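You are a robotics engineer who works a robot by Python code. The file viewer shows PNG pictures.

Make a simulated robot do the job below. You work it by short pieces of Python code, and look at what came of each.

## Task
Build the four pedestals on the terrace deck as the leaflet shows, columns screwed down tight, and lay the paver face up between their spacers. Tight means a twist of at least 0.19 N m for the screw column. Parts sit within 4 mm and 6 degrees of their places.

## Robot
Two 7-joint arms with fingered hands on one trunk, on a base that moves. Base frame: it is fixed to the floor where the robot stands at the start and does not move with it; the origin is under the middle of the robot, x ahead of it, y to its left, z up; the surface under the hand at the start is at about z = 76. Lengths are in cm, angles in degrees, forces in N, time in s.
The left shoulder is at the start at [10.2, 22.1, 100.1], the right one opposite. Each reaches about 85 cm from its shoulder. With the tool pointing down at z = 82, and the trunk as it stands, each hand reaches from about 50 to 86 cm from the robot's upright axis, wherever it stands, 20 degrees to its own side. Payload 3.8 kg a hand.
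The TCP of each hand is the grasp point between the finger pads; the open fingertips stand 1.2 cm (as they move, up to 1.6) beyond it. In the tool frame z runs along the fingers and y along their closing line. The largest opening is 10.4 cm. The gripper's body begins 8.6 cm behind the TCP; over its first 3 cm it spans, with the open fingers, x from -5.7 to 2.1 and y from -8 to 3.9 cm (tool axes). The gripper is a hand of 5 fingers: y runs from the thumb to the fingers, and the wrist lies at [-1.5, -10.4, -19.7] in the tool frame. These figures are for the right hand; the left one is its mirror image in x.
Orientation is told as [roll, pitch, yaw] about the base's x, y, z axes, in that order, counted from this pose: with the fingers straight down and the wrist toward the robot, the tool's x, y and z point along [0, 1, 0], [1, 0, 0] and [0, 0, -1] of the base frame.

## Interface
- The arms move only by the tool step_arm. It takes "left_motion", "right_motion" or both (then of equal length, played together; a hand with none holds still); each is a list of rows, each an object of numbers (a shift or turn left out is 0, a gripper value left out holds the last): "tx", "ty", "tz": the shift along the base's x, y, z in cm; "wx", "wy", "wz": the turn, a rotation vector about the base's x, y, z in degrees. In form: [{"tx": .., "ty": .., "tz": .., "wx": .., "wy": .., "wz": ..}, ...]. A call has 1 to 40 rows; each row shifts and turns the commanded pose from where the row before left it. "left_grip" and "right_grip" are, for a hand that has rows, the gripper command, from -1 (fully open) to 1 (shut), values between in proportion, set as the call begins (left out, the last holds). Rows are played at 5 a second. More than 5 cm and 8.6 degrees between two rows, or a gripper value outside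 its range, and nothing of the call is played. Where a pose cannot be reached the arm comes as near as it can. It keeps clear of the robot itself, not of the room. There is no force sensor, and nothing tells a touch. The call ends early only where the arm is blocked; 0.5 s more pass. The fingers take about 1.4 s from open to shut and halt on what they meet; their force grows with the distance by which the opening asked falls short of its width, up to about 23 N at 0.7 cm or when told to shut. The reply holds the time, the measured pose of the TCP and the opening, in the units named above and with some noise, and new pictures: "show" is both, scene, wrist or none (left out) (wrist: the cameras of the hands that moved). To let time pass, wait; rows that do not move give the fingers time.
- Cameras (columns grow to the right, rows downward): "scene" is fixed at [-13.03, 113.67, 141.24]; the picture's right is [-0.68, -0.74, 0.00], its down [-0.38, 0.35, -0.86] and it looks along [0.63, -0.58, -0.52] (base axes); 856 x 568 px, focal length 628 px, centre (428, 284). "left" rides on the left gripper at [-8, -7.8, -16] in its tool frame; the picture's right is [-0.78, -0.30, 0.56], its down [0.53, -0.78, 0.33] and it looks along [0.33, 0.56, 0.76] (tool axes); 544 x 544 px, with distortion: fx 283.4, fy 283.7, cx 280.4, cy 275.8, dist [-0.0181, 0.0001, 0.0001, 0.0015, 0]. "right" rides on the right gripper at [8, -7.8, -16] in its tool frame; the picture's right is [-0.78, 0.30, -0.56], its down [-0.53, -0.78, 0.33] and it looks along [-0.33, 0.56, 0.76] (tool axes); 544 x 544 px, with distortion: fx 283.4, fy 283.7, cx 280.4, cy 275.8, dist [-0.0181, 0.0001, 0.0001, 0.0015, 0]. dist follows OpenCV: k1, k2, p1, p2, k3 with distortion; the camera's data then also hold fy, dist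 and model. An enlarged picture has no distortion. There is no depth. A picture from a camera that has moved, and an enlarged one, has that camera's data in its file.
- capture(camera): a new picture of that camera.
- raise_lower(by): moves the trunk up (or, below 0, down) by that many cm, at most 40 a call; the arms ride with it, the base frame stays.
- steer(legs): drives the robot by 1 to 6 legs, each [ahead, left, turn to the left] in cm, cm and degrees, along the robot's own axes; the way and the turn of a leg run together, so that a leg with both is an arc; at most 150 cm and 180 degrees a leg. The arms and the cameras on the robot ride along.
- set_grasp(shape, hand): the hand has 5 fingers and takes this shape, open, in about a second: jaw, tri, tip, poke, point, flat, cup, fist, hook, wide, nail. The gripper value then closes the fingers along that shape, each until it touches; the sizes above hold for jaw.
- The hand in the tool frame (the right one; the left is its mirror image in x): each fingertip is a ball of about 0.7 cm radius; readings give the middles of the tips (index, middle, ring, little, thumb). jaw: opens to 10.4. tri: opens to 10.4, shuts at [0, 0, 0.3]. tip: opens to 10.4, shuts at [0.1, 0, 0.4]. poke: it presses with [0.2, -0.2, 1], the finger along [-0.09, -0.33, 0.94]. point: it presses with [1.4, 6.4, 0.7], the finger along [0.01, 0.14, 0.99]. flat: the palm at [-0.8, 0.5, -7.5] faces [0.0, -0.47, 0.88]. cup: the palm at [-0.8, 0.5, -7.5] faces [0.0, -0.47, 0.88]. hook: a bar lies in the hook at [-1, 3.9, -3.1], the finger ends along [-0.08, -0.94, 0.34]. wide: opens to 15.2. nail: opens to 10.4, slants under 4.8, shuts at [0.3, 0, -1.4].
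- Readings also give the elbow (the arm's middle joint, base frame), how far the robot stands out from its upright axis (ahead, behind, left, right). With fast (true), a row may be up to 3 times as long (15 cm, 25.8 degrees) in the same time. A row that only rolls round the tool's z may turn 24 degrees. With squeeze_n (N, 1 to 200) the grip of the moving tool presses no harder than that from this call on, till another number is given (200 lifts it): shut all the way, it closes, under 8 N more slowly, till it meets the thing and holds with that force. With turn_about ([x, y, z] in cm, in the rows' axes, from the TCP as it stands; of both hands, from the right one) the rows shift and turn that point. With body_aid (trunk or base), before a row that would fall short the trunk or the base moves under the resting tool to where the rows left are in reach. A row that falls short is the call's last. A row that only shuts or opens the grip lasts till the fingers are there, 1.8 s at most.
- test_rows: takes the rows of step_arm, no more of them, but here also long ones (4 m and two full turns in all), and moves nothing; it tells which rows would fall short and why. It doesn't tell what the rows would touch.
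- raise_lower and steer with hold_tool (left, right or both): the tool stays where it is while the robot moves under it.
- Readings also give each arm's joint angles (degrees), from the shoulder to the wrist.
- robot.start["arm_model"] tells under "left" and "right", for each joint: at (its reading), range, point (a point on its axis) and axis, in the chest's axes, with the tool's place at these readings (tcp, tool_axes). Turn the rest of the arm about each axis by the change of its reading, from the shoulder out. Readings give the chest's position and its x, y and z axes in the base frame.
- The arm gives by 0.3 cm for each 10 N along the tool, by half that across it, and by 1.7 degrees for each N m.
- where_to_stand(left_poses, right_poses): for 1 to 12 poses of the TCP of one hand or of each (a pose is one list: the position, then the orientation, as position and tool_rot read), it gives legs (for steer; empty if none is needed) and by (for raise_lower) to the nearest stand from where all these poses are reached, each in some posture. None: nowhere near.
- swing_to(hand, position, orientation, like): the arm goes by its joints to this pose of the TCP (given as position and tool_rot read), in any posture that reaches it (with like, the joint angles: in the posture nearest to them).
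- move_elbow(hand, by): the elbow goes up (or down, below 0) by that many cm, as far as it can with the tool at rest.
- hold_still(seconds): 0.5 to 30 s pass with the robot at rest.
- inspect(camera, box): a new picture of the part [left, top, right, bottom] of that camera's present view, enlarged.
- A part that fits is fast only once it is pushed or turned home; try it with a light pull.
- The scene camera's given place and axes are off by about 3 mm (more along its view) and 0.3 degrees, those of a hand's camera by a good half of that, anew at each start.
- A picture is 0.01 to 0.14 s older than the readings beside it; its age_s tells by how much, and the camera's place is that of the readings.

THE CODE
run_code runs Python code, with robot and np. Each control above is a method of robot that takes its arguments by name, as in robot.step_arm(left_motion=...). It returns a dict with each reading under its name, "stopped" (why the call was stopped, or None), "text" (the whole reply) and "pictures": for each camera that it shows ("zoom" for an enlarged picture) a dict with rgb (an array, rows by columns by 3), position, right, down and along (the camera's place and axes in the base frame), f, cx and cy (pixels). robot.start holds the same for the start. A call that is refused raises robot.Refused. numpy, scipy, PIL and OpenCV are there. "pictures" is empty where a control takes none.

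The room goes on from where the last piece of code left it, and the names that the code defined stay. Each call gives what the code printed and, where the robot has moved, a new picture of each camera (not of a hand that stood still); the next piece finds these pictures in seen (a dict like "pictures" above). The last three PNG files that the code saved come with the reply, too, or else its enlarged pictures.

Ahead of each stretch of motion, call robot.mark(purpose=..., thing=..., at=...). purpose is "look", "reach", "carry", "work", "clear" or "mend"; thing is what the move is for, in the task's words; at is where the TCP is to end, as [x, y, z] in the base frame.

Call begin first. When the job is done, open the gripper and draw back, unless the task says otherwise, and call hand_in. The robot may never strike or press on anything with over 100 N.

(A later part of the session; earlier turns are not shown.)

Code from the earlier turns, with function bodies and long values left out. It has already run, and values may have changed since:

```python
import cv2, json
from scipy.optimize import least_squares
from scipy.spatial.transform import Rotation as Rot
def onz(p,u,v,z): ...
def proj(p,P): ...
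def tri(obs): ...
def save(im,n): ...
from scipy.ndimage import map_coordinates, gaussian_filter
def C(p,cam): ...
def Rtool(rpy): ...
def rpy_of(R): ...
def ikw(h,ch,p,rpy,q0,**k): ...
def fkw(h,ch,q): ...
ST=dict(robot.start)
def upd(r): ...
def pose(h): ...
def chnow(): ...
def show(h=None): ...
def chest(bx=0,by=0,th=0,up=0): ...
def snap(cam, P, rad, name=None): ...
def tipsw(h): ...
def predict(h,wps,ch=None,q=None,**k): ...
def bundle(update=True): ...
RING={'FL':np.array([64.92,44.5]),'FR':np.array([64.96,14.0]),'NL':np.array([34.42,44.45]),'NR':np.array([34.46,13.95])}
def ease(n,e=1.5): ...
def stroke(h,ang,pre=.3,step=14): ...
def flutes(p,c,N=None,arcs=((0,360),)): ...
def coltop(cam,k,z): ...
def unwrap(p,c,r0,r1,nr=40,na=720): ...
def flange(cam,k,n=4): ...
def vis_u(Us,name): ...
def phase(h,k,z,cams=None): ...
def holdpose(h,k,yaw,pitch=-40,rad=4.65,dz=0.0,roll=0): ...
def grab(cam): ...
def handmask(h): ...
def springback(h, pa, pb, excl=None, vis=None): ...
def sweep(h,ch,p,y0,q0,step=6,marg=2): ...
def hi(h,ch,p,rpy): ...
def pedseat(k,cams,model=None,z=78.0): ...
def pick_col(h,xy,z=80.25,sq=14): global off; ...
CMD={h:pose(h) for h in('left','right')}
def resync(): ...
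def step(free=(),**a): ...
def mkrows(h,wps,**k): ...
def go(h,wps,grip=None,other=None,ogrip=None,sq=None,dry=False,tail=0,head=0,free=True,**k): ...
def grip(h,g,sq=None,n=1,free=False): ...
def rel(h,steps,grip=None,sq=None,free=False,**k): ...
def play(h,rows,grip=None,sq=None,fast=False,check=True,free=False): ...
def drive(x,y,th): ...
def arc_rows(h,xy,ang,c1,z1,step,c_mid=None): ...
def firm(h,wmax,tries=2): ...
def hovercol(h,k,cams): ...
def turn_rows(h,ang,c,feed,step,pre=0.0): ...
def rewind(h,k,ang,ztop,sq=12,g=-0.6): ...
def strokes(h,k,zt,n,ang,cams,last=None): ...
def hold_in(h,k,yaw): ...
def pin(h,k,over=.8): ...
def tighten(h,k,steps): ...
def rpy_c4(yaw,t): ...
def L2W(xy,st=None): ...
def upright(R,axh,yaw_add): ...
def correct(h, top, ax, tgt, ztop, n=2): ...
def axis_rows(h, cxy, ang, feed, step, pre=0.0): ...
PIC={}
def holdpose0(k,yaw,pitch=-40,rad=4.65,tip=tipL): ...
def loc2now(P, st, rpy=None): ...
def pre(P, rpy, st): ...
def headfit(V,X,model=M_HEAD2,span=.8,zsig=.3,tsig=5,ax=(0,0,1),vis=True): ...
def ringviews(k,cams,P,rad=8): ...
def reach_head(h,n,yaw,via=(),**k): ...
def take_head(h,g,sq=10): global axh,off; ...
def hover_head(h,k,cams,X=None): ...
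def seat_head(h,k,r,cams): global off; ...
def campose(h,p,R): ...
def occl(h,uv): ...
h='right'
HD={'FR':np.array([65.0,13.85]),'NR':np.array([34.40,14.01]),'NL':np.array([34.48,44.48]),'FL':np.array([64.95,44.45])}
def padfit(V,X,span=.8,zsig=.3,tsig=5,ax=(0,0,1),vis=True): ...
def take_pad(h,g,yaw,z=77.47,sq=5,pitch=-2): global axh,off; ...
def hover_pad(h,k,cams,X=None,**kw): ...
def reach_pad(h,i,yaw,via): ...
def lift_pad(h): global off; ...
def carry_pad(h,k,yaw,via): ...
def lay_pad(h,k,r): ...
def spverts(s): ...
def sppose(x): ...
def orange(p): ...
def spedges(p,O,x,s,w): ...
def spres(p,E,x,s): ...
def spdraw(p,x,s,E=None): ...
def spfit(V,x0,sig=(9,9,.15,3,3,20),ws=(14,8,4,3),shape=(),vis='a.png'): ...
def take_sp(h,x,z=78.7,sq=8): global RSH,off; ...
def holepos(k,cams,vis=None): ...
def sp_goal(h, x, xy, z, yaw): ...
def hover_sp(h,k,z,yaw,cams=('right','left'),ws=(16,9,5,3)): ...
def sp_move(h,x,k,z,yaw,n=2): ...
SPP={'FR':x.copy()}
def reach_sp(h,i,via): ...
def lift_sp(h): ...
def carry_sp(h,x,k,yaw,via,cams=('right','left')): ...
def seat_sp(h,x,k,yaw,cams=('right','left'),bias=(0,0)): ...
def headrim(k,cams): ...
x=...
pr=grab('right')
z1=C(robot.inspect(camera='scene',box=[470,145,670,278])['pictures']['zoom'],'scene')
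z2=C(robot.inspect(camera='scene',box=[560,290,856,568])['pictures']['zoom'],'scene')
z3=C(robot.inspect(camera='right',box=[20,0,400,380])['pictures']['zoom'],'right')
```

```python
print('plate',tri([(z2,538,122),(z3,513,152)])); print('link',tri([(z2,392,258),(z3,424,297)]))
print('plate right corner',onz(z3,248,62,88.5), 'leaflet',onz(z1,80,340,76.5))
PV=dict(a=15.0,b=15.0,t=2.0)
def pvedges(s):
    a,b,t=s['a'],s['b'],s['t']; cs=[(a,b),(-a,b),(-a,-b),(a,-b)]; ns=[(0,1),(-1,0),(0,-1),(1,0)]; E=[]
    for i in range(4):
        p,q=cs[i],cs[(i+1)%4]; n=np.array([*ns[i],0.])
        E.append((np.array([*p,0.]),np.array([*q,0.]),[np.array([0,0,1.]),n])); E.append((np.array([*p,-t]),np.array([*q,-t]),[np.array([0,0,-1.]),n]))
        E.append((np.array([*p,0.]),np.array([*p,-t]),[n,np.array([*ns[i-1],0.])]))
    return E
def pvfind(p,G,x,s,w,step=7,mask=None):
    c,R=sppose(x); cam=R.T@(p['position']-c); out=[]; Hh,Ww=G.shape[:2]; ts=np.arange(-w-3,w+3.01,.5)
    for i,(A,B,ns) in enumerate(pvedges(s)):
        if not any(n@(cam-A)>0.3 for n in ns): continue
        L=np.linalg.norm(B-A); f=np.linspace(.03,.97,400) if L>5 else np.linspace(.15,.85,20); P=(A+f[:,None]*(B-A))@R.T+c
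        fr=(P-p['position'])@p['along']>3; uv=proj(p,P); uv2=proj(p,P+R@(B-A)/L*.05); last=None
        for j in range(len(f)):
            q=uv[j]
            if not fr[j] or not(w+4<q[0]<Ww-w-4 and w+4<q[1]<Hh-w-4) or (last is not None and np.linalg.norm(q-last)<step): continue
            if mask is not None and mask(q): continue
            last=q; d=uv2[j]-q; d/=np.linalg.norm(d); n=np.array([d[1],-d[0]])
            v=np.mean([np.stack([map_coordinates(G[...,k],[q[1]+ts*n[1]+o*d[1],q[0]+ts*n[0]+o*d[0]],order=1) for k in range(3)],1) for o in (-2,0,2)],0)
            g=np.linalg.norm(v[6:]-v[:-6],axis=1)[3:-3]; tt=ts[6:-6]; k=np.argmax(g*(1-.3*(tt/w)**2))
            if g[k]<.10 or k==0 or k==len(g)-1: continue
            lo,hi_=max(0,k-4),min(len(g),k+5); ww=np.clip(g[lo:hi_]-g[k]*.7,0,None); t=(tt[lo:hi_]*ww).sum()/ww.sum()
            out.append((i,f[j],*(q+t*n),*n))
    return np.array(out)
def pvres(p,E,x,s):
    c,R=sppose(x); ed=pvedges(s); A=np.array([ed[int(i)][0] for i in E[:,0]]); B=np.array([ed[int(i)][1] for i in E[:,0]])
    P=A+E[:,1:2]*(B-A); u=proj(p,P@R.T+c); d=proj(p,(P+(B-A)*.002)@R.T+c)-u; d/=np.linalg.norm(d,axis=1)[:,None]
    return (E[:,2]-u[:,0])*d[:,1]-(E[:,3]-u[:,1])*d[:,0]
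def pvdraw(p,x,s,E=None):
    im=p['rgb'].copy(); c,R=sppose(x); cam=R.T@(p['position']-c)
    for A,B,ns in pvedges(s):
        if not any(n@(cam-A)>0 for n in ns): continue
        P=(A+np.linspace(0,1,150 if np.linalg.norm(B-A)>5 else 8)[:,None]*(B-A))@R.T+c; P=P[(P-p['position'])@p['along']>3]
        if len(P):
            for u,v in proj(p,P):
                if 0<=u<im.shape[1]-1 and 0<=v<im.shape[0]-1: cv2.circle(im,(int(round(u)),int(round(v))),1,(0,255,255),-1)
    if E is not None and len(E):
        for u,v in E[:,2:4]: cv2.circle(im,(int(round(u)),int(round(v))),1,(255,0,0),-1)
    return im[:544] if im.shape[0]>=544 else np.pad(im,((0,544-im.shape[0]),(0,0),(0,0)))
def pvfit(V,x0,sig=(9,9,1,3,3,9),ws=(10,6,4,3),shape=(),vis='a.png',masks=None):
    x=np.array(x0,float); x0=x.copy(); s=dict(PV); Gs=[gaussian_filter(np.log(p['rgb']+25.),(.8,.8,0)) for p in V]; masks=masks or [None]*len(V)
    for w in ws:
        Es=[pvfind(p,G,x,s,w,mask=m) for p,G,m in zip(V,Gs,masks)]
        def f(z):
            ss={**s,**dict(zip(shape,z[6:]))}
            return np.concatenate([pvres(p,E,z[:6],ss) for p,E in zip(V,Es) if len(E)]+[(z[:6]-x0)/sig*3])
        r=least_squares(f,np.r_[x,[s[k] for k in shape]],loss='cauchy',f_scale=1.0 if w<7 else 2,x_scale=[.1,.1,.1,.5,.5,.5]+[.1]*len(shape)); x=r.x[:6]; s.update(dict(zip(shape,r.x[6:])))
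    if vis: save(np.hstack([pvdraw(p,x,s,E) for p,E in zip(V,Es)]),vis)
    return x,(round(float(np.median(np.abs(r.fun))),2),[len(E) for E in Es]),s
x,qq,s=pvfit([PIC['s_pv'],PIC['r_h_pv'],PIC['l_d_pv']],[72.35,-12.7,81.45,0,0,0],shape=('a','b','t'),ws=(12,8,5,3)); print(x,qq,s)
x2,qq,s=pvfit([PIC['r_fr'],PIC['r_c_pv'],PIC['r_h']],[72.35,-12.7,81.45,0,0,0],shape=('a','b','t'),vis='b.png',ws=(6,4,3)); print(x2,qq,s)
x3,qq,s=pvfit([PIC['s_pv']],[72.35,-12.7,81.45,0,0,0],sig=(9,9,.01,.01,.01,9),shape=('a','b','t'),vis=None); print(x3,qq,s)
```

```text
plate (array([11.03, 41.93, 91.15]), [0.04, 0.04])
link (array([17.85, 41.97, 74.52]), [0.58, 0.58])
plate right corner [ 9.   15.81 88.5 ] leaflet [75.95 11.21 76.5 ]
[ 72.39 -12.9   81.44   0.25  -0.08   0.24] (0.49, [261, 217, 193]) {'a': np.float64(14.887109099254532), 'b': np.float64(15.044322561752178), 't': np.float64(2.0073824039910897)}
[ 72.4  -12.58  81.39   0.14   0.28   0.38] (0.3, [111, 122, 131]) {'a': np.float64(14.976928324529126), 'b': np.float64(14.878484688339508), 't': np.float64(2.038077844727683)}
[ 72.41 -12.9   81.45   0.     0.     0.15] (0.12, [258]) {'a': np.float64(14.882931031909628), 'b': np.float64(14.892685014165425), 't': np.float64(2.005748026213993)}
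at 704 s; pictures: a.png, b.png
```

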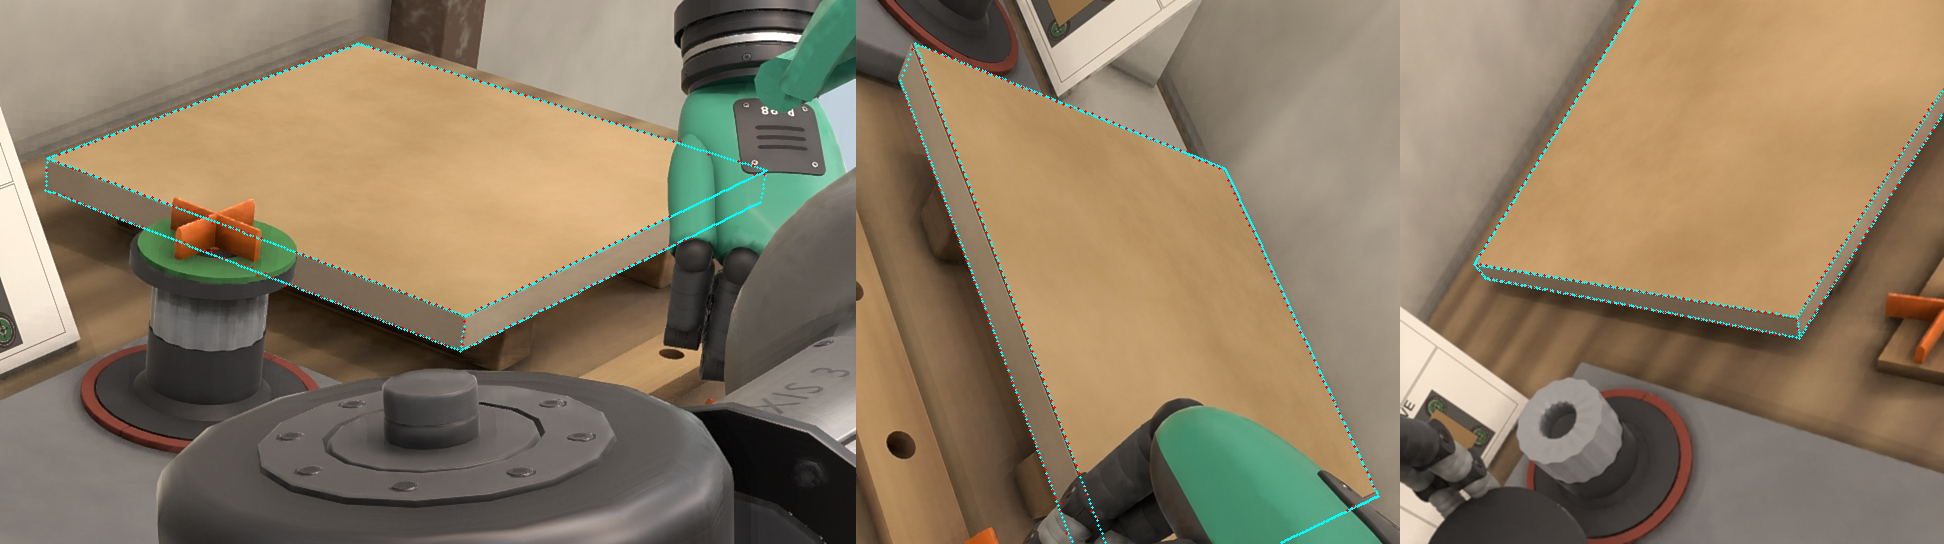

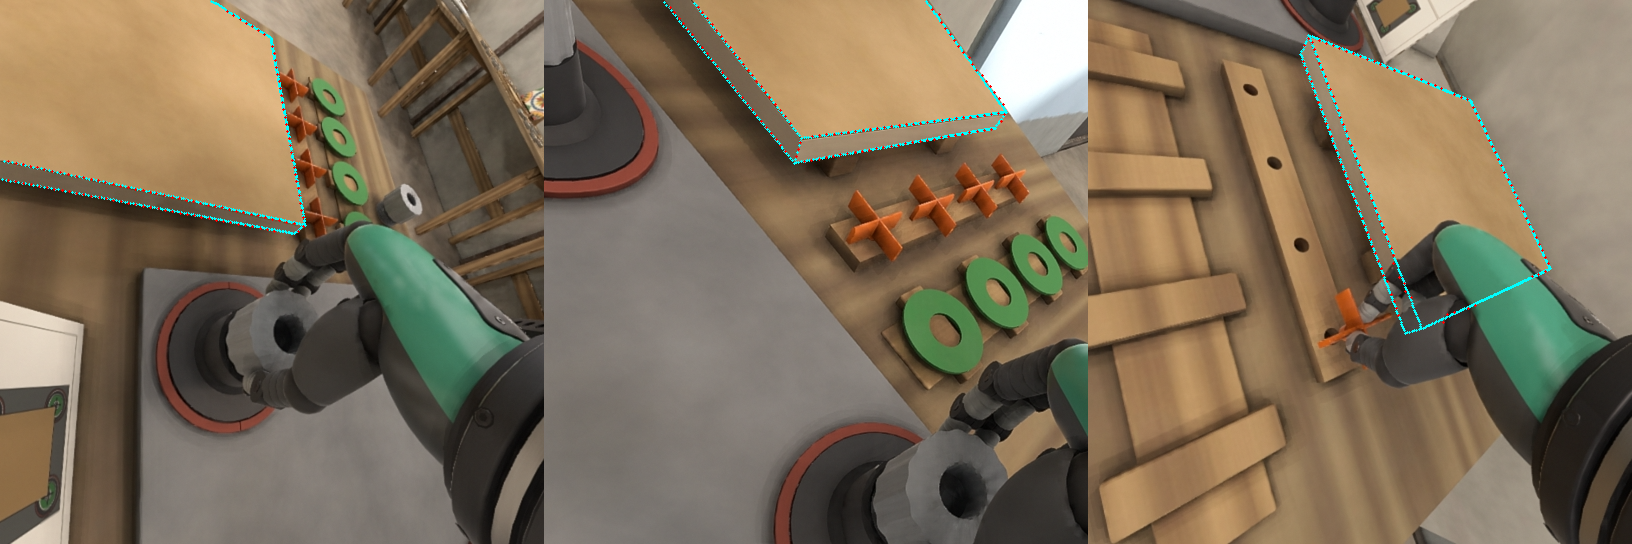

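```python
PV.update(a=14.9,b=14.9,t=2.0); PVX=np.array([72.4,-12.8,81.42,0,0,.15])
print('batten',onz(z1,500,368,76.3),onz(z1,531,352,76.3),onz(z1,668,288,76.3),onz(z1,117,231,76.3))
pb=PIC['r_b']
for z in (12,22):
    print(z,[ (onz(pb,u,v,z)[:2]-[-6.29,28.01]).round(0).tolist() for u,v in [(10,308),(60,303),(105,272),(130,235),(148,195),(140,160),(115,135)]])
print('wheel',(onz(pb,52,325,4)[:2]-[-6.29,28.01]).round(0))
# leg: from the picture with the right hand at (15.65,13.96,89.83) yaw 33.8
cp=campose('right',[15.65,13.96,89.83],Rtool([0,-.3,33.8])); print('right leg foot',onz(cp,228,468,0),onz(cp,243,458,0),onz(cp,232,486,0),'left leg foot',onz(cp,88,180,0))
print([ (Rot.from_euler('z',37.8,degrees=True).apply(onz(cp,u,v,15)-[3.44,65.41,0])[:2]).round(0).tolist() for u,v in [(10,328),(60,295),(88,245),(103,200),(90,165)]])
save(np.hstack([PIC['r_b']['rgb'],PIC['r_c_pv']['rgb']]),'a.png')
```

```text
batten [58.29 -3.46 76.3 ] [58.3 -6.4 76.3] [ 57.84 -19.47  76.3 ] [85.05 -2.04 76.3 ]
12 [[6.0, -26.0], [15.0, -21.0], [21.0, -8.0], [22.0, 7.0], [22.0, 24.0], [14.0, 37.0], [3.0, 41.0]]
22 [[8.0, -28.0], [16.0, -23.0], [22.0, -12.0], [23.0, 1.0], [22.0, 17.0], [15.0, 28.0], [6.0, 33.0]]
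wheel [ 15. -26.]
right leg foot [ 32.64 -28.87   0.  ] [ 38.65 -30.13   0.  ] [ 31.07 -34.31   0.  ] left leg foot [36.53 84.58  0.  ]
[[14.0, -23.0], [21.0, -13.0], [23.0, 3.0], [22.0, 20.0], [16.0, 31.0]]
at 704 s; pictures: a.png
```

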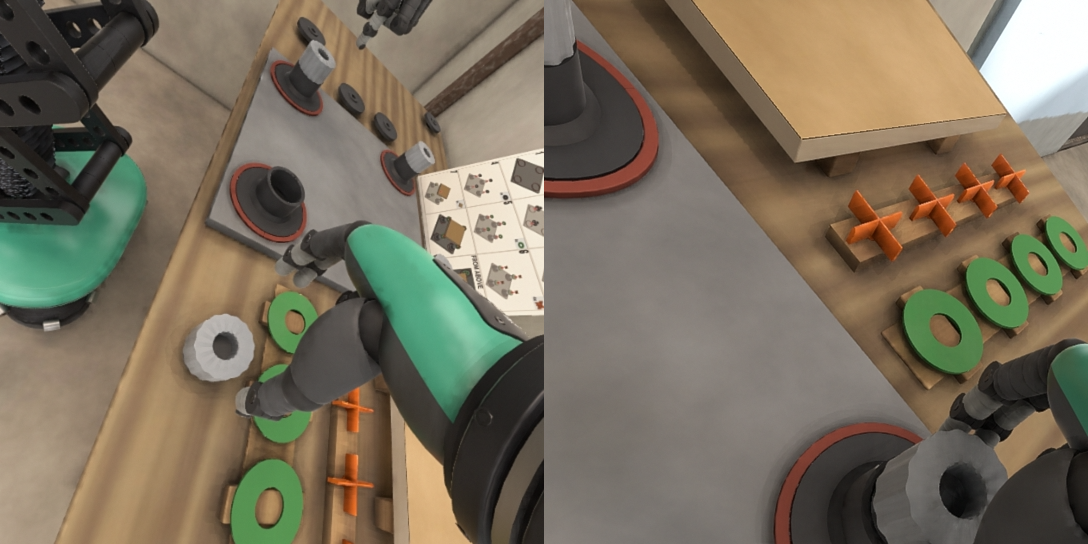

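```python
TH=35
RL=[0,90-TH,90]; RR=[0,90-TH,-90]
GL=np.array([75.2,2.1-2.4,80.45]); GR=np.array([73.0,-27.7+2.4,80.45])
qs=[100,40,-100,60,70,-80,100]
for stt in [(6,-10,0,13),(7,-10,0,9),(6,-10,0,5),(6.5,-10,-3,5),(6,-10,-3,2),(6,-12,-3,0)]:
    c=chest(*stt); out=[]
    for hh,G,Rr in (('left',GL,RL),('right',GR,RR)):
        q,e=ikw(hh,c,G,Rr,qs,it=100); out.append((round(float(e),2),q.round(0).tolist(),fkw(hh,c,q)[2][3].round(0).tolist()))
    print(stt,out)
r=robot.where_to_stand(left_poses=[[*GL,*RL]],right_poses=[[*GR,*RR]]); print(r['text'][:300])
```

```text
(6, -10, 0, 13) [(2.26, [84.0, -1.0, -83.0, 3.0, 100.0, -75.0, 89.0], [39.0, 9.0, 108.0]), (0.12, [83.0, 9.0, -83.0, 11.0, 101.0, -77.0, 88.0], [39.0, -34.0, 108.0])]
(7, -10, 0, 9) [(0.0, [89.0, 16.0, -83.0, 34.0, 98.0, -77.0, 105.0], [42.0, 17.0, 105.0]), (0.0, [88.0, 29.0, -84.0, 49.0, 99.0, -77.0, 107.0], [40.0, -44.0, 105.0])]
(6, -10, 0, 5) [(0.0, [96.0, 21.0, -82.0, 44.0, 98.0, -81.0, 111.0], [42.0, 20.0, 102.0]), (0.0, [95.0, 32.0, -82.0, 55.0, 99.0, -81.0, 111.0], [40.0, -45.0, 102.0])]
(6.5, -10, -3, 5) [(0.0, [95.0, 29.0, -82.0, 53.0, 98.0, -80.0, 115.0], [43.0, 22.0, 102.0]), (0.0, [95.0, 27.0, -82.0, 52.0, 98.0, -81.0, 110.0], [40.0, -45.0, 102.0])]
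(6, -10, -3, 2) [(0.0, [100.0, 32.0, -81.0, 58.0, 98.0, -83.0, 118.0], [43.0, 23.0, 100.0]), (0.0, [101.0, 30.0, -81.0, 57.0, 99.0, -84.0, 113.0], [40.0, -46.0, 100.0])]
(6, -12, -3, 0) [(0.0, [104.0, 36.0, -80.0, 61.0, 99.0, -86.0, 118.0], [43.0, 23.0, 98.0]), (0.0, [104.0, 30.0, -80.0, 61.0, 99.0, -86.0, 118.0], [41.0, -48.0, 98.0])]
legs: [[7.5, -30.0, 0.0]]
by: -10.0
at 704 s; pictures: scene
```

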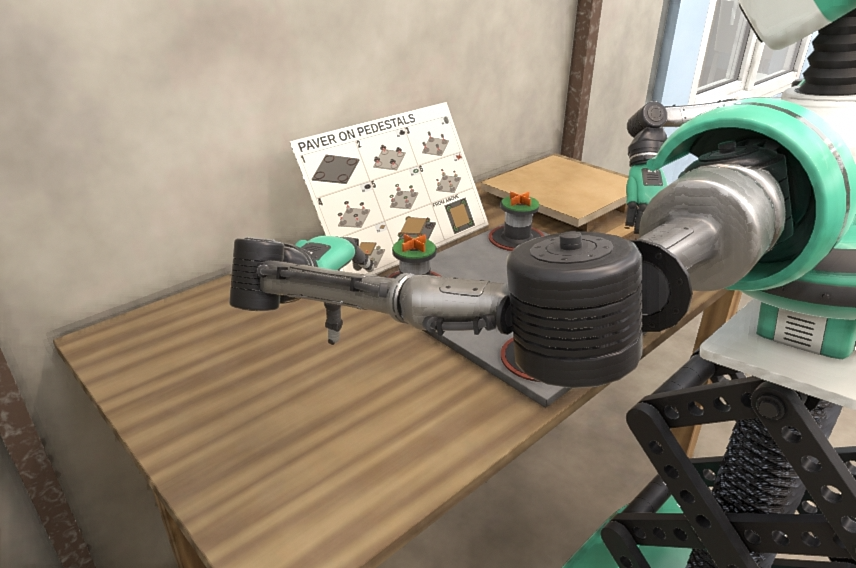

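```python
GL=np.array([75.4,-0.3,80.62]); GR=np.array([72.8,-25.3,80.62])
st=(6.5,-10,-2)
PL,rL=pre([63,3.5,101],RL,st); PR,rR=pre([60.5,-29,101],RR,st); print(PL,rL,PR,rR)
p0=pose('right')[0]
wR=[([37,12,96],[0,0,110]),([46,8,100],[0,15,10]),([54,8,101],[0,40,-55]),(PR,rR)]
wL=[([52,62,99],[0,0,-10]),([57,50,101],[0,30,50]),(PL,rL)]
def sim(h,segs,q):
    for c,wps in segs:
        o=predict(h,wps,ch=c,q=q); q=o[-1][0]; Q=np.array([a[0] for a in o]); print('   min',Q.min(0).round(0),'max',Q.max(0).round(0),'step',np.abs(np.diff(Q,axis=0)).max(initial=0).round(0))
    return q
c1=chest(*st,13); c2=chest(*st,6); c3=chest(1,29.2,0,6)
for hh,w0,G,Rr,sg in (('left',wL,GL,RL,1),('right',[(p0+[0,0,4.5],None)]+wR,GR,RR,-1)):
    print(hh); q=sim(hh,[(chnow(),w0)],ST[hh+'_joint angles'])
    F=G-PVX[:3]
    q=sim(hh,[(c2,[(G+[-12.4,3.8*sg,13.4],Rr)]),(c2,[(G+[0,1.7*sg,10],Rr),(G+[0,1.7*sg,1.1],Rr),(G,Rr)]),(c2,[(G+[0,0,12],Rr),(G+[-17,0,12],Rr)])],q)
    q=sim(hh,[(c3,[(F+[49.75,29.2,93.5],Rr),(F+[49.75,29.2,88.5],Rr),(F+[49.75,29.2+4*sg,88.3],Rr),(F+[49.75,29.2+8*sg,100],Rr)])],q)
```

```text
[ 60.22  43.98 101.  ] [0, 55, 93.0] [ 59.42  11.39 101.  ] [0, 55, -87.0]
left
pred: max err 0.02 end q [  74.   39.  -45.   85.   82. -105.  130.] critical elbow [ 31.3  67.5 107.5]
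   min [  66.   39.  -80.   84.   68. -113.  -89.] max [ 83. 102. -45. 119. 156. -42. 130.] step 21.0
pred: max err 0.00 end q [  77.   43.  -41.   93.   84. -107.  134.] critical elbow [37.3 28.3 97.4]
   min [  74.   40.  -44.   87.   82. -107.  131.] max [  77.   43.  -41.   93.   84. -106.  134.] step 5.0
pred: max err 0.02 end q [ 82.  20. -51.  47.  71. -90. 111.] critical elbow [42.2 18.7 98.4]
   min [  78.   20.  -51.   47.   71. -107.  110.] max [ 88.  41. -42.  90.  83. -90. 132.] step 14.0
pred: max err 0.02 end q [  71.   44.  -40.  106.   84. -106.  144.] critical elbow [35.9 29.8 96.9]
   min [  71.   20.  -51.   48.   71. -106.  112.] max [ 90.  44. -40. 106.  84. -92. 144.] step 15.0
pred: max err 0.02 end q [  77.   51.  -34.   99.   92. -114.  133.] critical elbow [27.5 70.9 95.8]
   min [  64.   44.  -41.   99.   82. -114.  133.] max [  77.   52.  -34.  105.   92. -101.  140.] step 4.0
right
pred: max err 0.01 end q [ 91.  51. -71.  86. 100. -93. 124.] critical elbow [ 23.4 -19.5 110.6]
   min [  76.   51.  -77.   86.   80. -103.  -80.] max [ 95.  80. -71. 132. 120. -67. 124.] step 9.0
pred: max err 0.00 end q [ 95.  55. -68.  95. 101. -94. 129.] critical elbow [ 32.7 -54.4 103.9]
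   min [ 92.  52. -70.  88. 100. -94. 125.] max [ 95.  55. -68.  95. 101. -94. 129.] step 5.0
pred: max err 0.02 end q [ 90.  28. -74.  53.  92. -83. 110.] critical elbow [ 39.7 -44.5 101.4]
   min [ 90.  28. -74.  53.  92. -94. 109.] max [ 97.  53. -68.  92. 100. -83. 127.] step 13.0
pred: max err 0.02 end q [ 92.  58. -67. 108. 100. -91. 138.] critical elbow [ 39.7 -44.7 102. ]
   min [ 91.  28. -74.  53.  92. -94. 111.] max [ 98.  58. -67. 108. 100. -85. 138.] step 15.0
pred: max err 0.00 end q [  97.   66.  -62.  105.  107. -100.  133.] critical elbow [ 25.7 -16.7 103.6]
   min [  87.   59.  -69.  105.   97. -100.  133.] max [ 97.  66. -62. 112. 107. -85. 142.] step 5.0
at 704 s; pictures: none, as the robot has not moved
```

```python
AL=np.array([66,-1.5,95.5]); AR=np.array([63.5,-27,95.5])
PL,rL=pre(AL,RL,st); PR,rR=pre(AR,RR,st); print(PL,PR)
wR=[([37,12,94.5],[0,0,110]),([46,10,95],[0,8,10]),([56,11,95.5],[0,35,-55]),(PR,rR)]
wL=[([51,64,95],[0,-10,-25]),([57,52,95],[0,10,25]),([61,43,95.5],[0,38,68]),(PL,rL)]
for hh,w0,G,A,Rr,sg in (('left',wL,GL,AL,RL,1),('right',[(p0+[0,0,4.5],None)]+wR,GR,AR,RR,-1)):
    print(hh); q=sim(hh,[(chnow(),w0)],ST[hh+'_joint angles'])
    F=G-PVX[:3]
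    q=sim(hh,[(c2,[(A-[0,0,7],Rr)]),(c2,[(G+[0,1.7*sg,7],Rr),(G+[0,1.7*sg,1.1],Rr),(G,Rr)]),(c2,[(G+[0,0,12],Rr),(G+[-17,0,12],Rr)])],q)
    q=sim(hh,[(c3,[(F+[49.75,29.2,93.5],Rr),(F+[49.75,29.2,88.5],Rr),(F+[49.75,29.2+4*sg,88.3],Rr),(F+[49.75,29.2+8*sg,97],Rr)])],q)
```

```text
[63.47 39.14 95.5 ] [62.31 13.55 95.5 ]
left
pred: max err 0.02 end q [  70.   28.  -44.   76.   71. -101.  127.] critical elbow [ 33.3  62.5 104.7]
   min [  63.   28.  -80.   75.   54. -109.  -90.] max [ 77. 102. -44. 121. 157. -34. 127.] step 25.0
pred: max err 0.01 end q [  72.   32.  -41.   86.   73. -104.  132.] critical elbow [38.8 23.2 94.2]
   min [  70.   29.  -43.   77.   72. -104.  128.] max [  72.   32.  -41.   86.   73. -102.  132.] step 4.0
pred: max err 0.01 end q [ 80.  19. -46.  47.  66. -92. 110.] critical elbow [39.2 24.3 95.9]
   min [  73.   19.  -46.   47.   66. -104.  110.] max [ 83.  31. -41.  82.  72. -92. 130.] step 14.0
pred: max err 0.02 end q [  67.   39.  -34.  106.   80. -110.  143.] critical elbow [36.  28.3 94.9]
   min [  67.   19.  -46.   48.   66. -110.  111.] max [ 88.  39. -34. 106.  80. -94. 143.] step 15.0
pred: max err 0.02 end q [  69.   50.  -29.  101.   88. -114.  132.] critical elbow [27.4 69.6 93.7]
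   min [  60.   40.  -34.  101.   78. -114.  132.] max [  69.   50.  -28.  105.   88. -106.  139.] step 5.0
right
pred: max err 0.01 end q [ 83.  43. -67.  78.  92. -91. 121.] critical elbow [ 32.5 -11.7 110.5]
   min [ 76.  43. -77.  78.  66. -99. -80.] max [ 88.  82. -67. 137. 120. -59. 121.] step 11.0
pred: max err 0.00 end q [ 87.  48. -64.  88.  93. -92. 126.] critical elbow [ 34.6 -51.7 100.4]
   min [ 84.  45. -67.  81.  92. -92. 122.] max [ 87.  48. -64.  88.  93. -91. 126.] step 5.0
pred: max err 0.01 end q [ 87.  27. -69.  53.  87. -86. 110.] critical elbow [ 39.6 -44.2 100.5]
   min [ 87.  27. -69.  53.  87. -92. 109.] max [ 91.  46. -65.  85.  92. -86. 125.] step 13.0
pred: max err 0.02 end q [ 86.  57. -60. 108.  98. -94. 138.] critical elbow [ 39.6 -44.4 101.1]
   min [ 86.  28. -68.  53.  87. -97. 111.] max [ 95.  57. -60. 108.  98. -87. 138.] step 15.0
pred: max err 0.00 end q [ 88.  66. -56. 107. 103. -98. 133.] critical elbow [ 25.6 -16.4 101.9]
   min [ 81.  57. -62. 107.  94. -98. 133.] max [ 88.  66. -56. 112. 103. -88. 142.] step 5.0
at 704 s; pictures: none, as the robot has not moved
```

```python
def jpath(h,q0,q1,n,lift=0.):
    ch=chnow(); out=[]; p_,R_,_=fkw(h,ch,np.array(q0,float)); e=CMD[h][0]-p_
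    for f in np.linspace(0,1,n+1)[1:]:
        p,R,_=fkw(h,ch,np.array(q0)*(1-f)+np.array(q1)*f); out.append((p+e*(1-f)+[0,0,lift*np.sin(np.pi*f)],R))
    return out
ch=chnow()
qL,e=ikw('left',ch,PL,rL,[92,35,-80,75,95,-85,120],it=60); print(qL.round(0),e,fkw('left',ch,qL)[2][3].round(0))
qR,e=ikw('right',ch,PR,rR,[92,45,-80,78,97,-85,120],it=60); print(qR.round(0),e,fkw('right',ch,qR)[2][3].round(0))
wL=jpath('left',ST['left_joint angles'],qL,8); print([ (w[0].round(0).tolist(),np.round(rpy_of(w[1])).tolist()) for w in wL])
q=sim('left',[(ch,wL)],ST['left_joint angles'])
q1,e=ikw('right',ch,p0+[0,0,5],ST['right_tool_rot'],ST['right_joint angles'])
wR=[(fkw('right',ch,q1*(1-f)+qR*f)[:2]) for f in np.linspace(0,1,9)[1:]]; print([ (w[0].round(0).tolist(),np.round(rpy_of(w[1])).tolist()) for w in wR])
q=sim('right',[(ch,[(p0+[0,0,5],None)]+wR)],ST['right_joint angles'])
```

```text
[ 91.  38. -79.  76.  97. -84. 129.] 0.00038686484084518265 [ 33.  66. 113.]
[ 91.  45. -79.  78. 100. -85. 121.] 4.055660625217233e-05 [ 32. -12. 113.]
[([47.0, 69.0, 95.0], [-22.0, -17.0, -47.0]), ([48.0, 64.0, 95.0], [-38.0, -3.0, -37.0]), ([50.0, 60.0, 95.0], [-48.0, 14.0, -28.0]), ([52.0, 56.0, 95.0], [-52.0, 32.0, -18.0]), ([55.0, 51.0, 95.0], [-49.0, 48.0, -2.0]), ([58.0, 47.0, 95.0], [-34.0, 58.0, 26.0]), ([61.0, 43.0, 95.0], [-12.0, 60.0, 63.0]), ([63.0, 39.0, 96.0], [0.0, 55.0, 93.0])]
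pred: max err 0.01 end q [103.  38. -98.  76. 109. -75. 127.] critical elbow [ 21.7  76.4 112.6]
   min [ 75.  38. -98.  76. 109. -76. -89.] max [103.  97. -77.  86. 157. -69. 127.] step 10.0
[([37.0, 13.0, 93.0], [13.0, 3.0, 111.0]), ([39.0, 13.0, 94.0], [24.0, 11.0, 89.0]), ([42.0, 14.0, 94.0], [31.0, 22.0, 67.0]), ([45.0, 14.0, 95.0], [34.0, 33.0, 44.0]), ([49.0, 15.0, 95.0], [33.0, 43.0, 18.0]), ([53.0, 15.0, 95.0], [25.0, 52.0, -14.0]), ([58.0, 15.0, 96.0], [13.0, 56.0, -50.0]), ([62.0, 14.0, 96.0], [-0.0, 55.0, -87.0])]
pred: max err 0.01 end q [100.  46. -93.  78. 107. -80. 119.] critical elbow [ 23.4 -19.5 110.6]
   min [ 76.  46. -93.  78. 107. -82. -80.] max [100.  67. -75. 125. 120. -79. 119.] step 8.0
at 704 s; pictures: none, as the robot has not moved
```

```python
robot.mark(purpose='clear',thing='spacer',at=(p0+[0,0,5.5]).round(1).tolist())
go('right',[(p0+[0,0,5.5],None)],v=3)
robot.mark(purpose='reach',thing='paver',at=GR.round(1).tolist())
upd(robot.set_grasp(shape='jaw',hand='right')); upd(robot.set_grasp(shape='jaw',hand='left')); resync()
wL=jpath('left',ST['left_joint angles'],qL,8,lift=1); wR=jpath('right',ST['right_joint angles'],qR,8,lift=1)
go('right',wR,other=wL,grip=-.06,ogrip=-.06,blend=1); show(); print(ST['left_fingertips'],ST['right_fingertips']); print(tipsw('left')[:,2],tipsw('right')[:,2])
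```

```text
left [63.58, 39.04, 95.59] [0.0, 54.8, 93.0] open 5.48 q [102.5, 37.7, -97.0, 75.5, 108.7, -75.9, 127.4] elbow [33.41, 66.1, 116.91]
right [62.3, 13.4, 95.4] [-0.5, 55.0, -87.7] open 5.57 q [99.6, 45.5, -92.8, 78.1, 107.4, -80.1, 119.2] elbow [32.33, -12.36, 115.89]
base [4.5, 27.54, 1.0] chest [5.29, 28.02, 115.83] t 714.0
[[-0.63, 3.42, 0.37], [1.14, 3.52, 0.4], [2.79, 3.5, -0.04], [4.21, 3.69, -1.24], [-0.11, -3.53, 0.36]] [[0.64, 3.49, 0.46], [-1.08, 3.43, 0.45], [-2.82, 3.56, 0.01], [-4.3, 3.78, -1.35], [0.05, -3.64, 0.25]]
[92.58 92.48 92.75 93.29 98.27] [92.27 92.34 92.49 93.1  98.24]
at 714 s; pictures: scene, right, left
```

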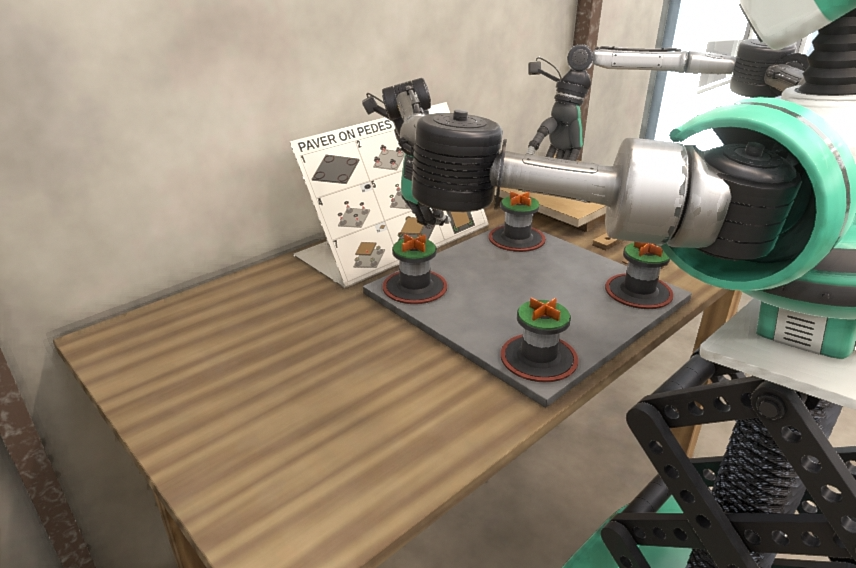

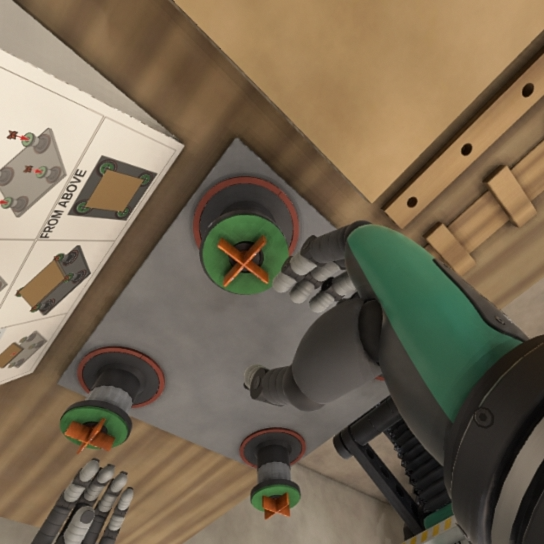

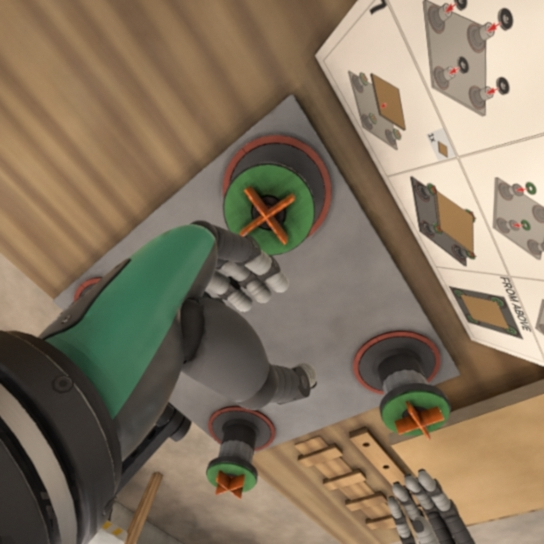

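```python
def sp_check(k,cams,yaw,vis=None):
    V=ringviews(k,cams,np.r_[RING[k],83.5],8); x,qq,s=spfit(V,[*SPP[k][:2],86.52,0,0,yaw],sig=(9,9,.1,1,1,20),ws=(8,5,3),vis=vis); print(k,x.round(2),qq); return x
for k,cams,yaw in (('FR',['right','left'],0),('FL',['left','right','scene'],0),('NL',['right','scene'],0),('NR',['left','scene'],90)):
    SPP[k]=sp_check(k,cams,yaw)
drive(*st); show()
```

```text
right ring [-0.1   0.13] (0.24, 80)
left ring [0.02 0.11] (0.48, 92)
FR [65.06 13.89 86.57  0.48 -0.13 -0.92] (0.35, [63, 118], [0.5, 0.1])
left ring [-0.06  0.04] (0.25, 78)
right ring [-0.16  0.2 ] (0.26, 96)
scene ring [-0. -0.] (0.27, 98)
FL [65.01 44.51 86.56 -0.14 -0.02  0.05] (0.34, [46, 126, 88], [1.2, 0.3, -0.0])
right ring [-0.25  0.23] (0.63, 75)
scene ring [ 0.01 -0.03] (0.24, 99)
NL [34.39 44.48 86.57  0.    0.04  1.01] (0.27, [104, 115], [-0.0, -0.1])
left ring [0.13 0.08] (0.59, 74)
scene ring [ 0.04 -0.05] (0.26, 98)
NR [34.41 13.87 86.53  0.06  0.09 90.81] (0.29, [106, 63], [-0.6, -0.4])
left [65.97, -1.04, 95.65] [0.1, 54.9, 89.7] open 5.48 q [102.4, 37.7, -96.9, 75.5, 108.7, -75.8, 127.4] elbow [37.54, 27.72, 116.9]
right [63.44, -26.33, 95.44] [-0.5, 54.8, -90.5] open 5.57 q [99.6, 45.5, -92.8, 78.0, 107.4, -80.1, 119.0] elbow [31.66, -50.4, 115.76]
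base [6.14, -8.68, -2.4] chest [7.24, -8.72, 115.84] t 716.6
at 717 s; pictures: scene, right, left, 1967_zoom.png, 1969_zoom.png, 1971_zoom.png
```

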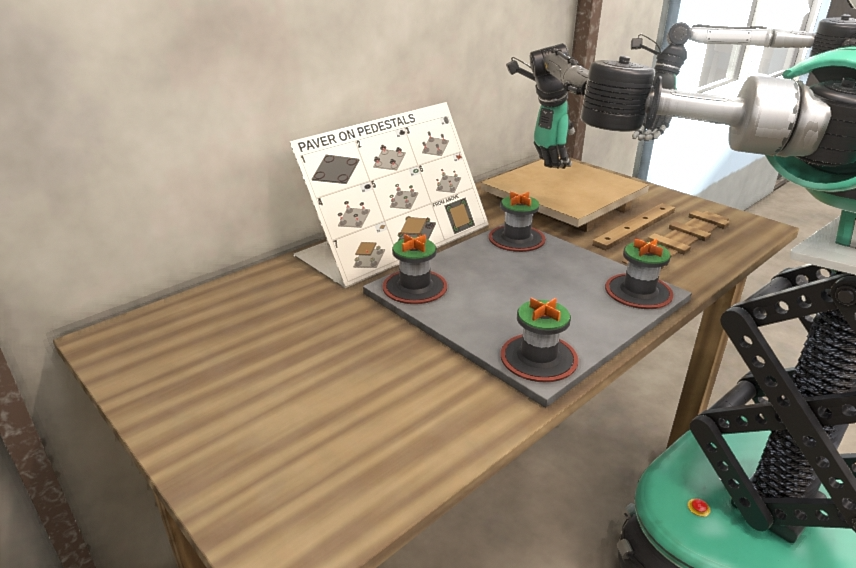

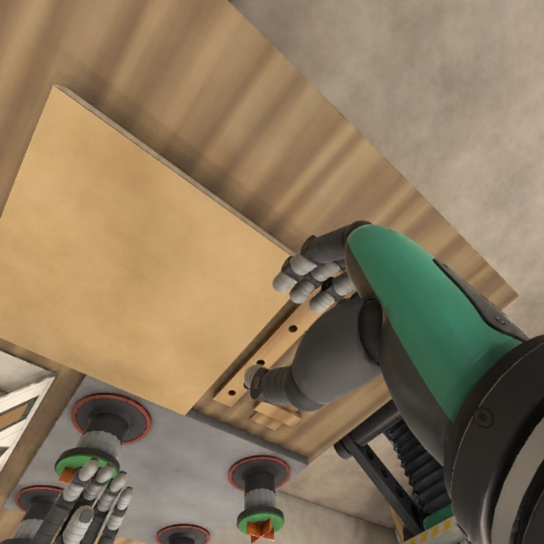

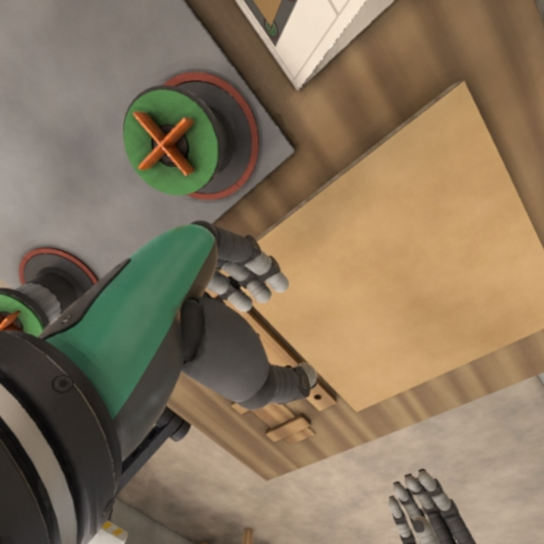

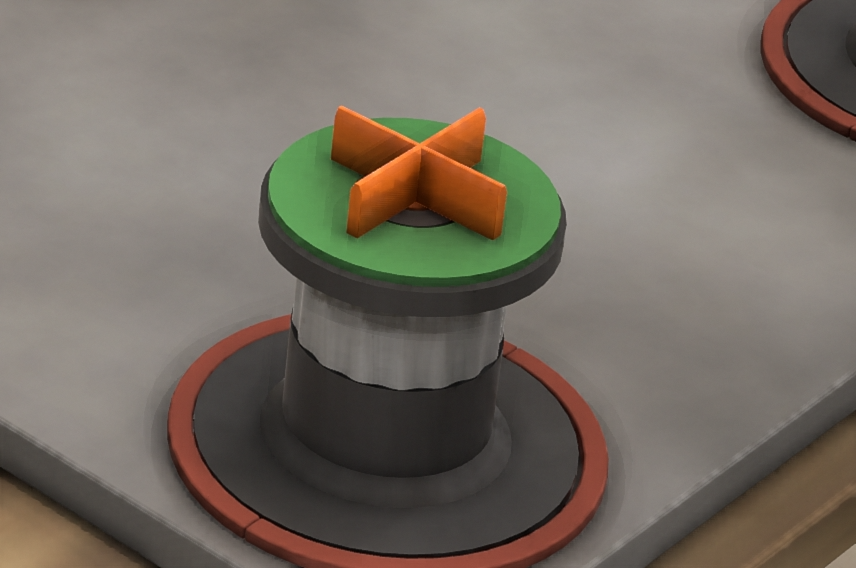

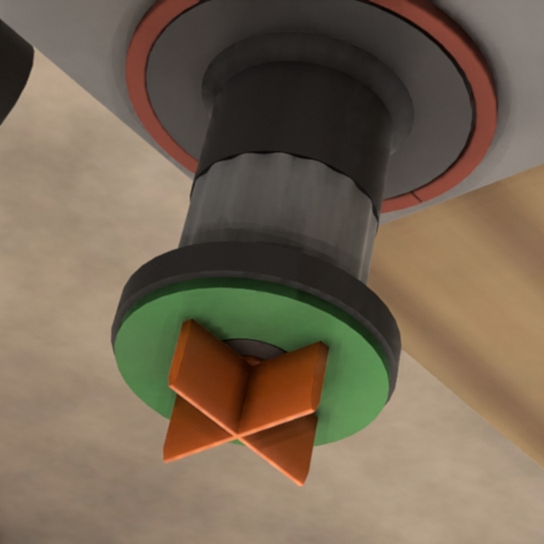

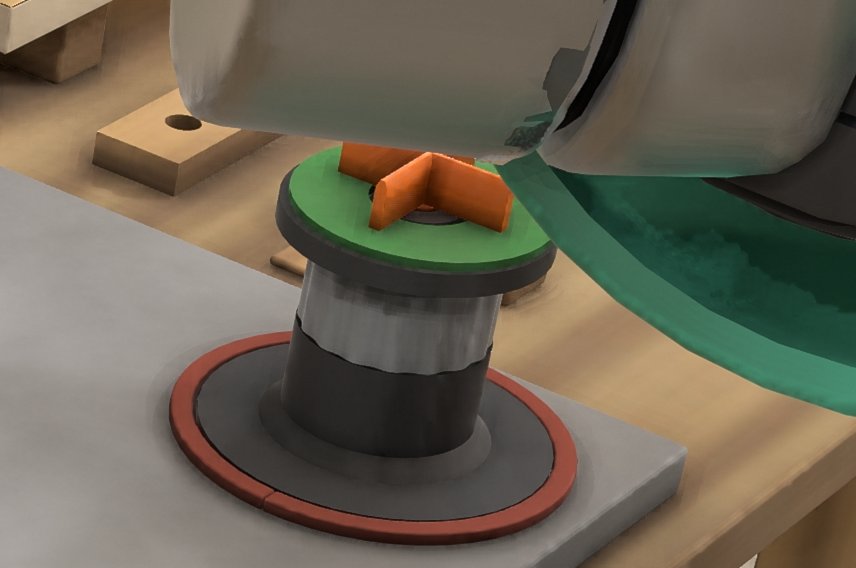

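```python
PIC['s_deck']={k:snap('scene',np.r_[RING[k],84],7) for k in RING}
SPS={}
for k in RING:
    SPS[k]=spfit([PIC['s_deck'][k]],[*SPP[k][:2],86.54,0,0,SPP[k][5]],sig=(9,9,.003,.01,.01,20),ws=(8,5,3),vis=None)[0]; print(k,SPS[k].round(2))
mk={'left':lambda q:occl('left',q)>-12,'right':lambda q:occl('right',q)>-12}
for c in ('left','right'):
    x,qq,s=pvfit([grab(c)],PVX,sig=(9,9,.02,.05,.05,9),ws=(6,4,3),masks=[mk[c]],vis=c+'.png'); print(c,x,qq)
r=upd(robot.raise_lower(by=-7)); resync(); show()
```

```text
FL [65.02 44.49 86.54 -0.    0.    0.11]
FR [65.13 13.82 86.54 -0.    0.   -0.83]
NL [34.43 44.42 86.54  0.    0.    1.09]
NR [34.46 13.82 86.54  0.    0.   90.81]
left [ 72.35 -12.65  81.42  -0.    -0.     0.22] (0.2, [110])
right [ 72.26 -12.68  81.53   0.    -0.     0.1 ] (0.3, [123])
left [65.9, -1.15, 88.78] [-0.5, 54.7, 89.3] open 5.48 q [80.4, 36.5, -54.8, 84.3, 82.1, -96.1, 133.5] elbow [38.74, 27.47, 99.42]
right [63.36, -26.6, 88.72] [-0.2, 55.4, -90.5] open 5.57 q [77.3, 43.8, -51.0, 86.4, 85.2, -98.3, 124.7] elbow [33.22, -50.43, 99.03]
base [6.15, -8.66, -2.4] chest [9.7, -8.81, 108.35] t 718.1
at 718 s; pictures: scene, right, left, left.png, right.png
```

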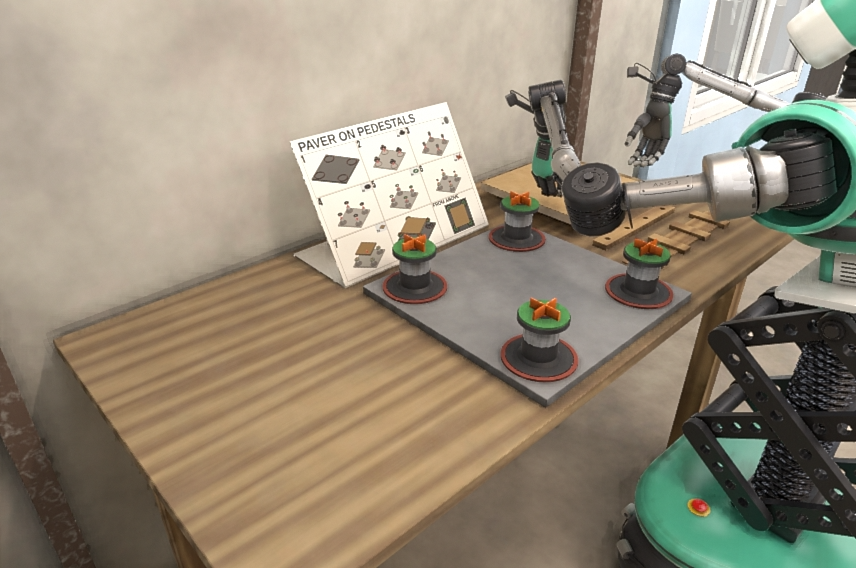

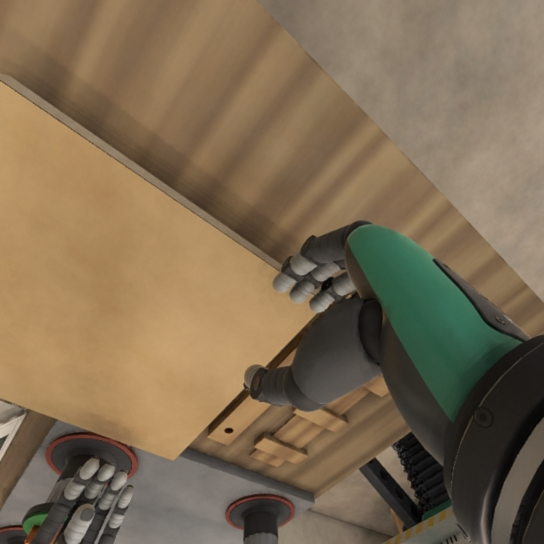

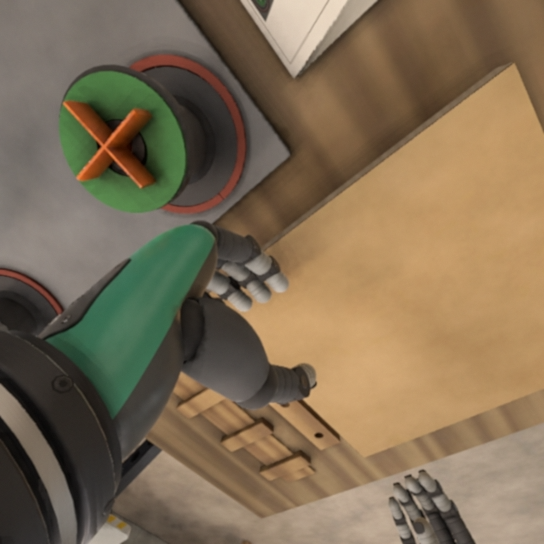

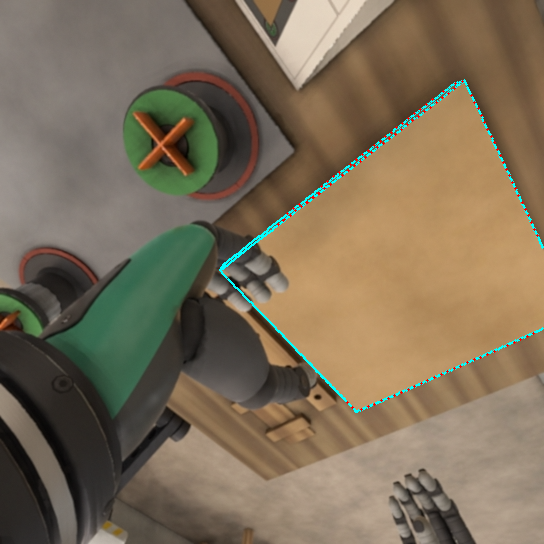

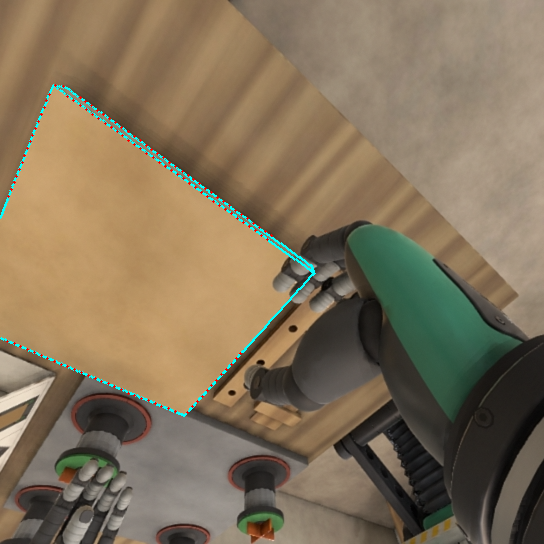

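```python
PVX=np.array([72.32,-12.67,81.42,0,0,.15])
GL=np.array([75.4,-0.17,80.62]); GR=np.array([72.8,-25.17,80.62])
p=snap('scene',ST['left_elbow'],14); im=p['rgb'].copy()
for dz in (0,-2,-4,-6,-8):
    u,v=proj(p,np.array(ST['left_elbow'])+[0,0,dz])[0]; cv2.circle(im,(int(u),int(v)),3,(255,255,0),-1)
save(im,'a.png')
c2=chnow(); c3=chest(1,29.2,0,6)
for hh,G,Rr,sg in (('left',GL,RL,1),('right',GR,RR,-1)):
    print(hh); F=G-PVX[:3]
    q=sim(hh,[(c2,[(G+[0,1.7*sg,7],Rr),(G+[0,1.7*sg,1.1],Rr),(G,Rr)]),(c2,[(G+[0,0,12],Rr),(G+[-17,0,12],Rr)])],ST[hh+'_joint angles'])
    q=sim(hh,[(c3,[(F+[49.75,29.2,93.5],Rr),(F+[49.75,29.2,88.5],Rr)])],q)
```

```text
left
pred: max err 0.01 end q [ 85.  19. -59.  42.  77. -87. 110.] critical elbow [39.1 27.  99.7]
   min [ 81.  19. -59.  42.  77. -96. 110.] max [ 88.  35. -55.  81.  82. -87. 131.] step 15.0
pred: max err 0.02 end q [  77.   46.  -50.  104.   88. -100.  145.] critical elbow [35.8 31.7 99.7]
   min [  77.   19.  -59.   44.   77. -100.  111.] max [ 93.  46. -50. 104.  88. -88. 145.] step 16.0
pred: max err 0.00 end q [ 72.  50. -50. 105.  86. -95. 138.] critical elbow [27.3 72.2 98. ]
   min [  72.   48.  -50.  104.   86. -100.  138.] max [ 77.  50. -49. 105.  89. -95. 142.] step 4.0
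right
pred: max err 0.01 end q [ 83.  23. -57.  47.  77. -90. 106.] critical elbow [ 39.  -41.4  99.4]
   min [ 78.  23. -57.  47.  77. -98. 105.] max [ 86.  42. -52.  83.  84. -90. 123.] step 14.0
pred: max err 0.02 end q [  74.   52.  -46.  106.   91. -101.  136.] critical elbow [ 30.  -53.5  99.8]
   min [  74.   24.  -57.   48.   78. -103.  107.] max [ 91.  52. -46. 106.  91. -91. 136.] step 15.0
pred: max err 0.00 end q [ 69.  53. -48. 111.  87. -95. 141.] critical elbow [ 25.8 -14.9  97.7]
   min [  69.   52.  -48.  109.   87. -101.  140.] max [ 74.  53. -46. 111.  91. -95. 142.] step 4.0
at 718 s; pictures: a.png
```

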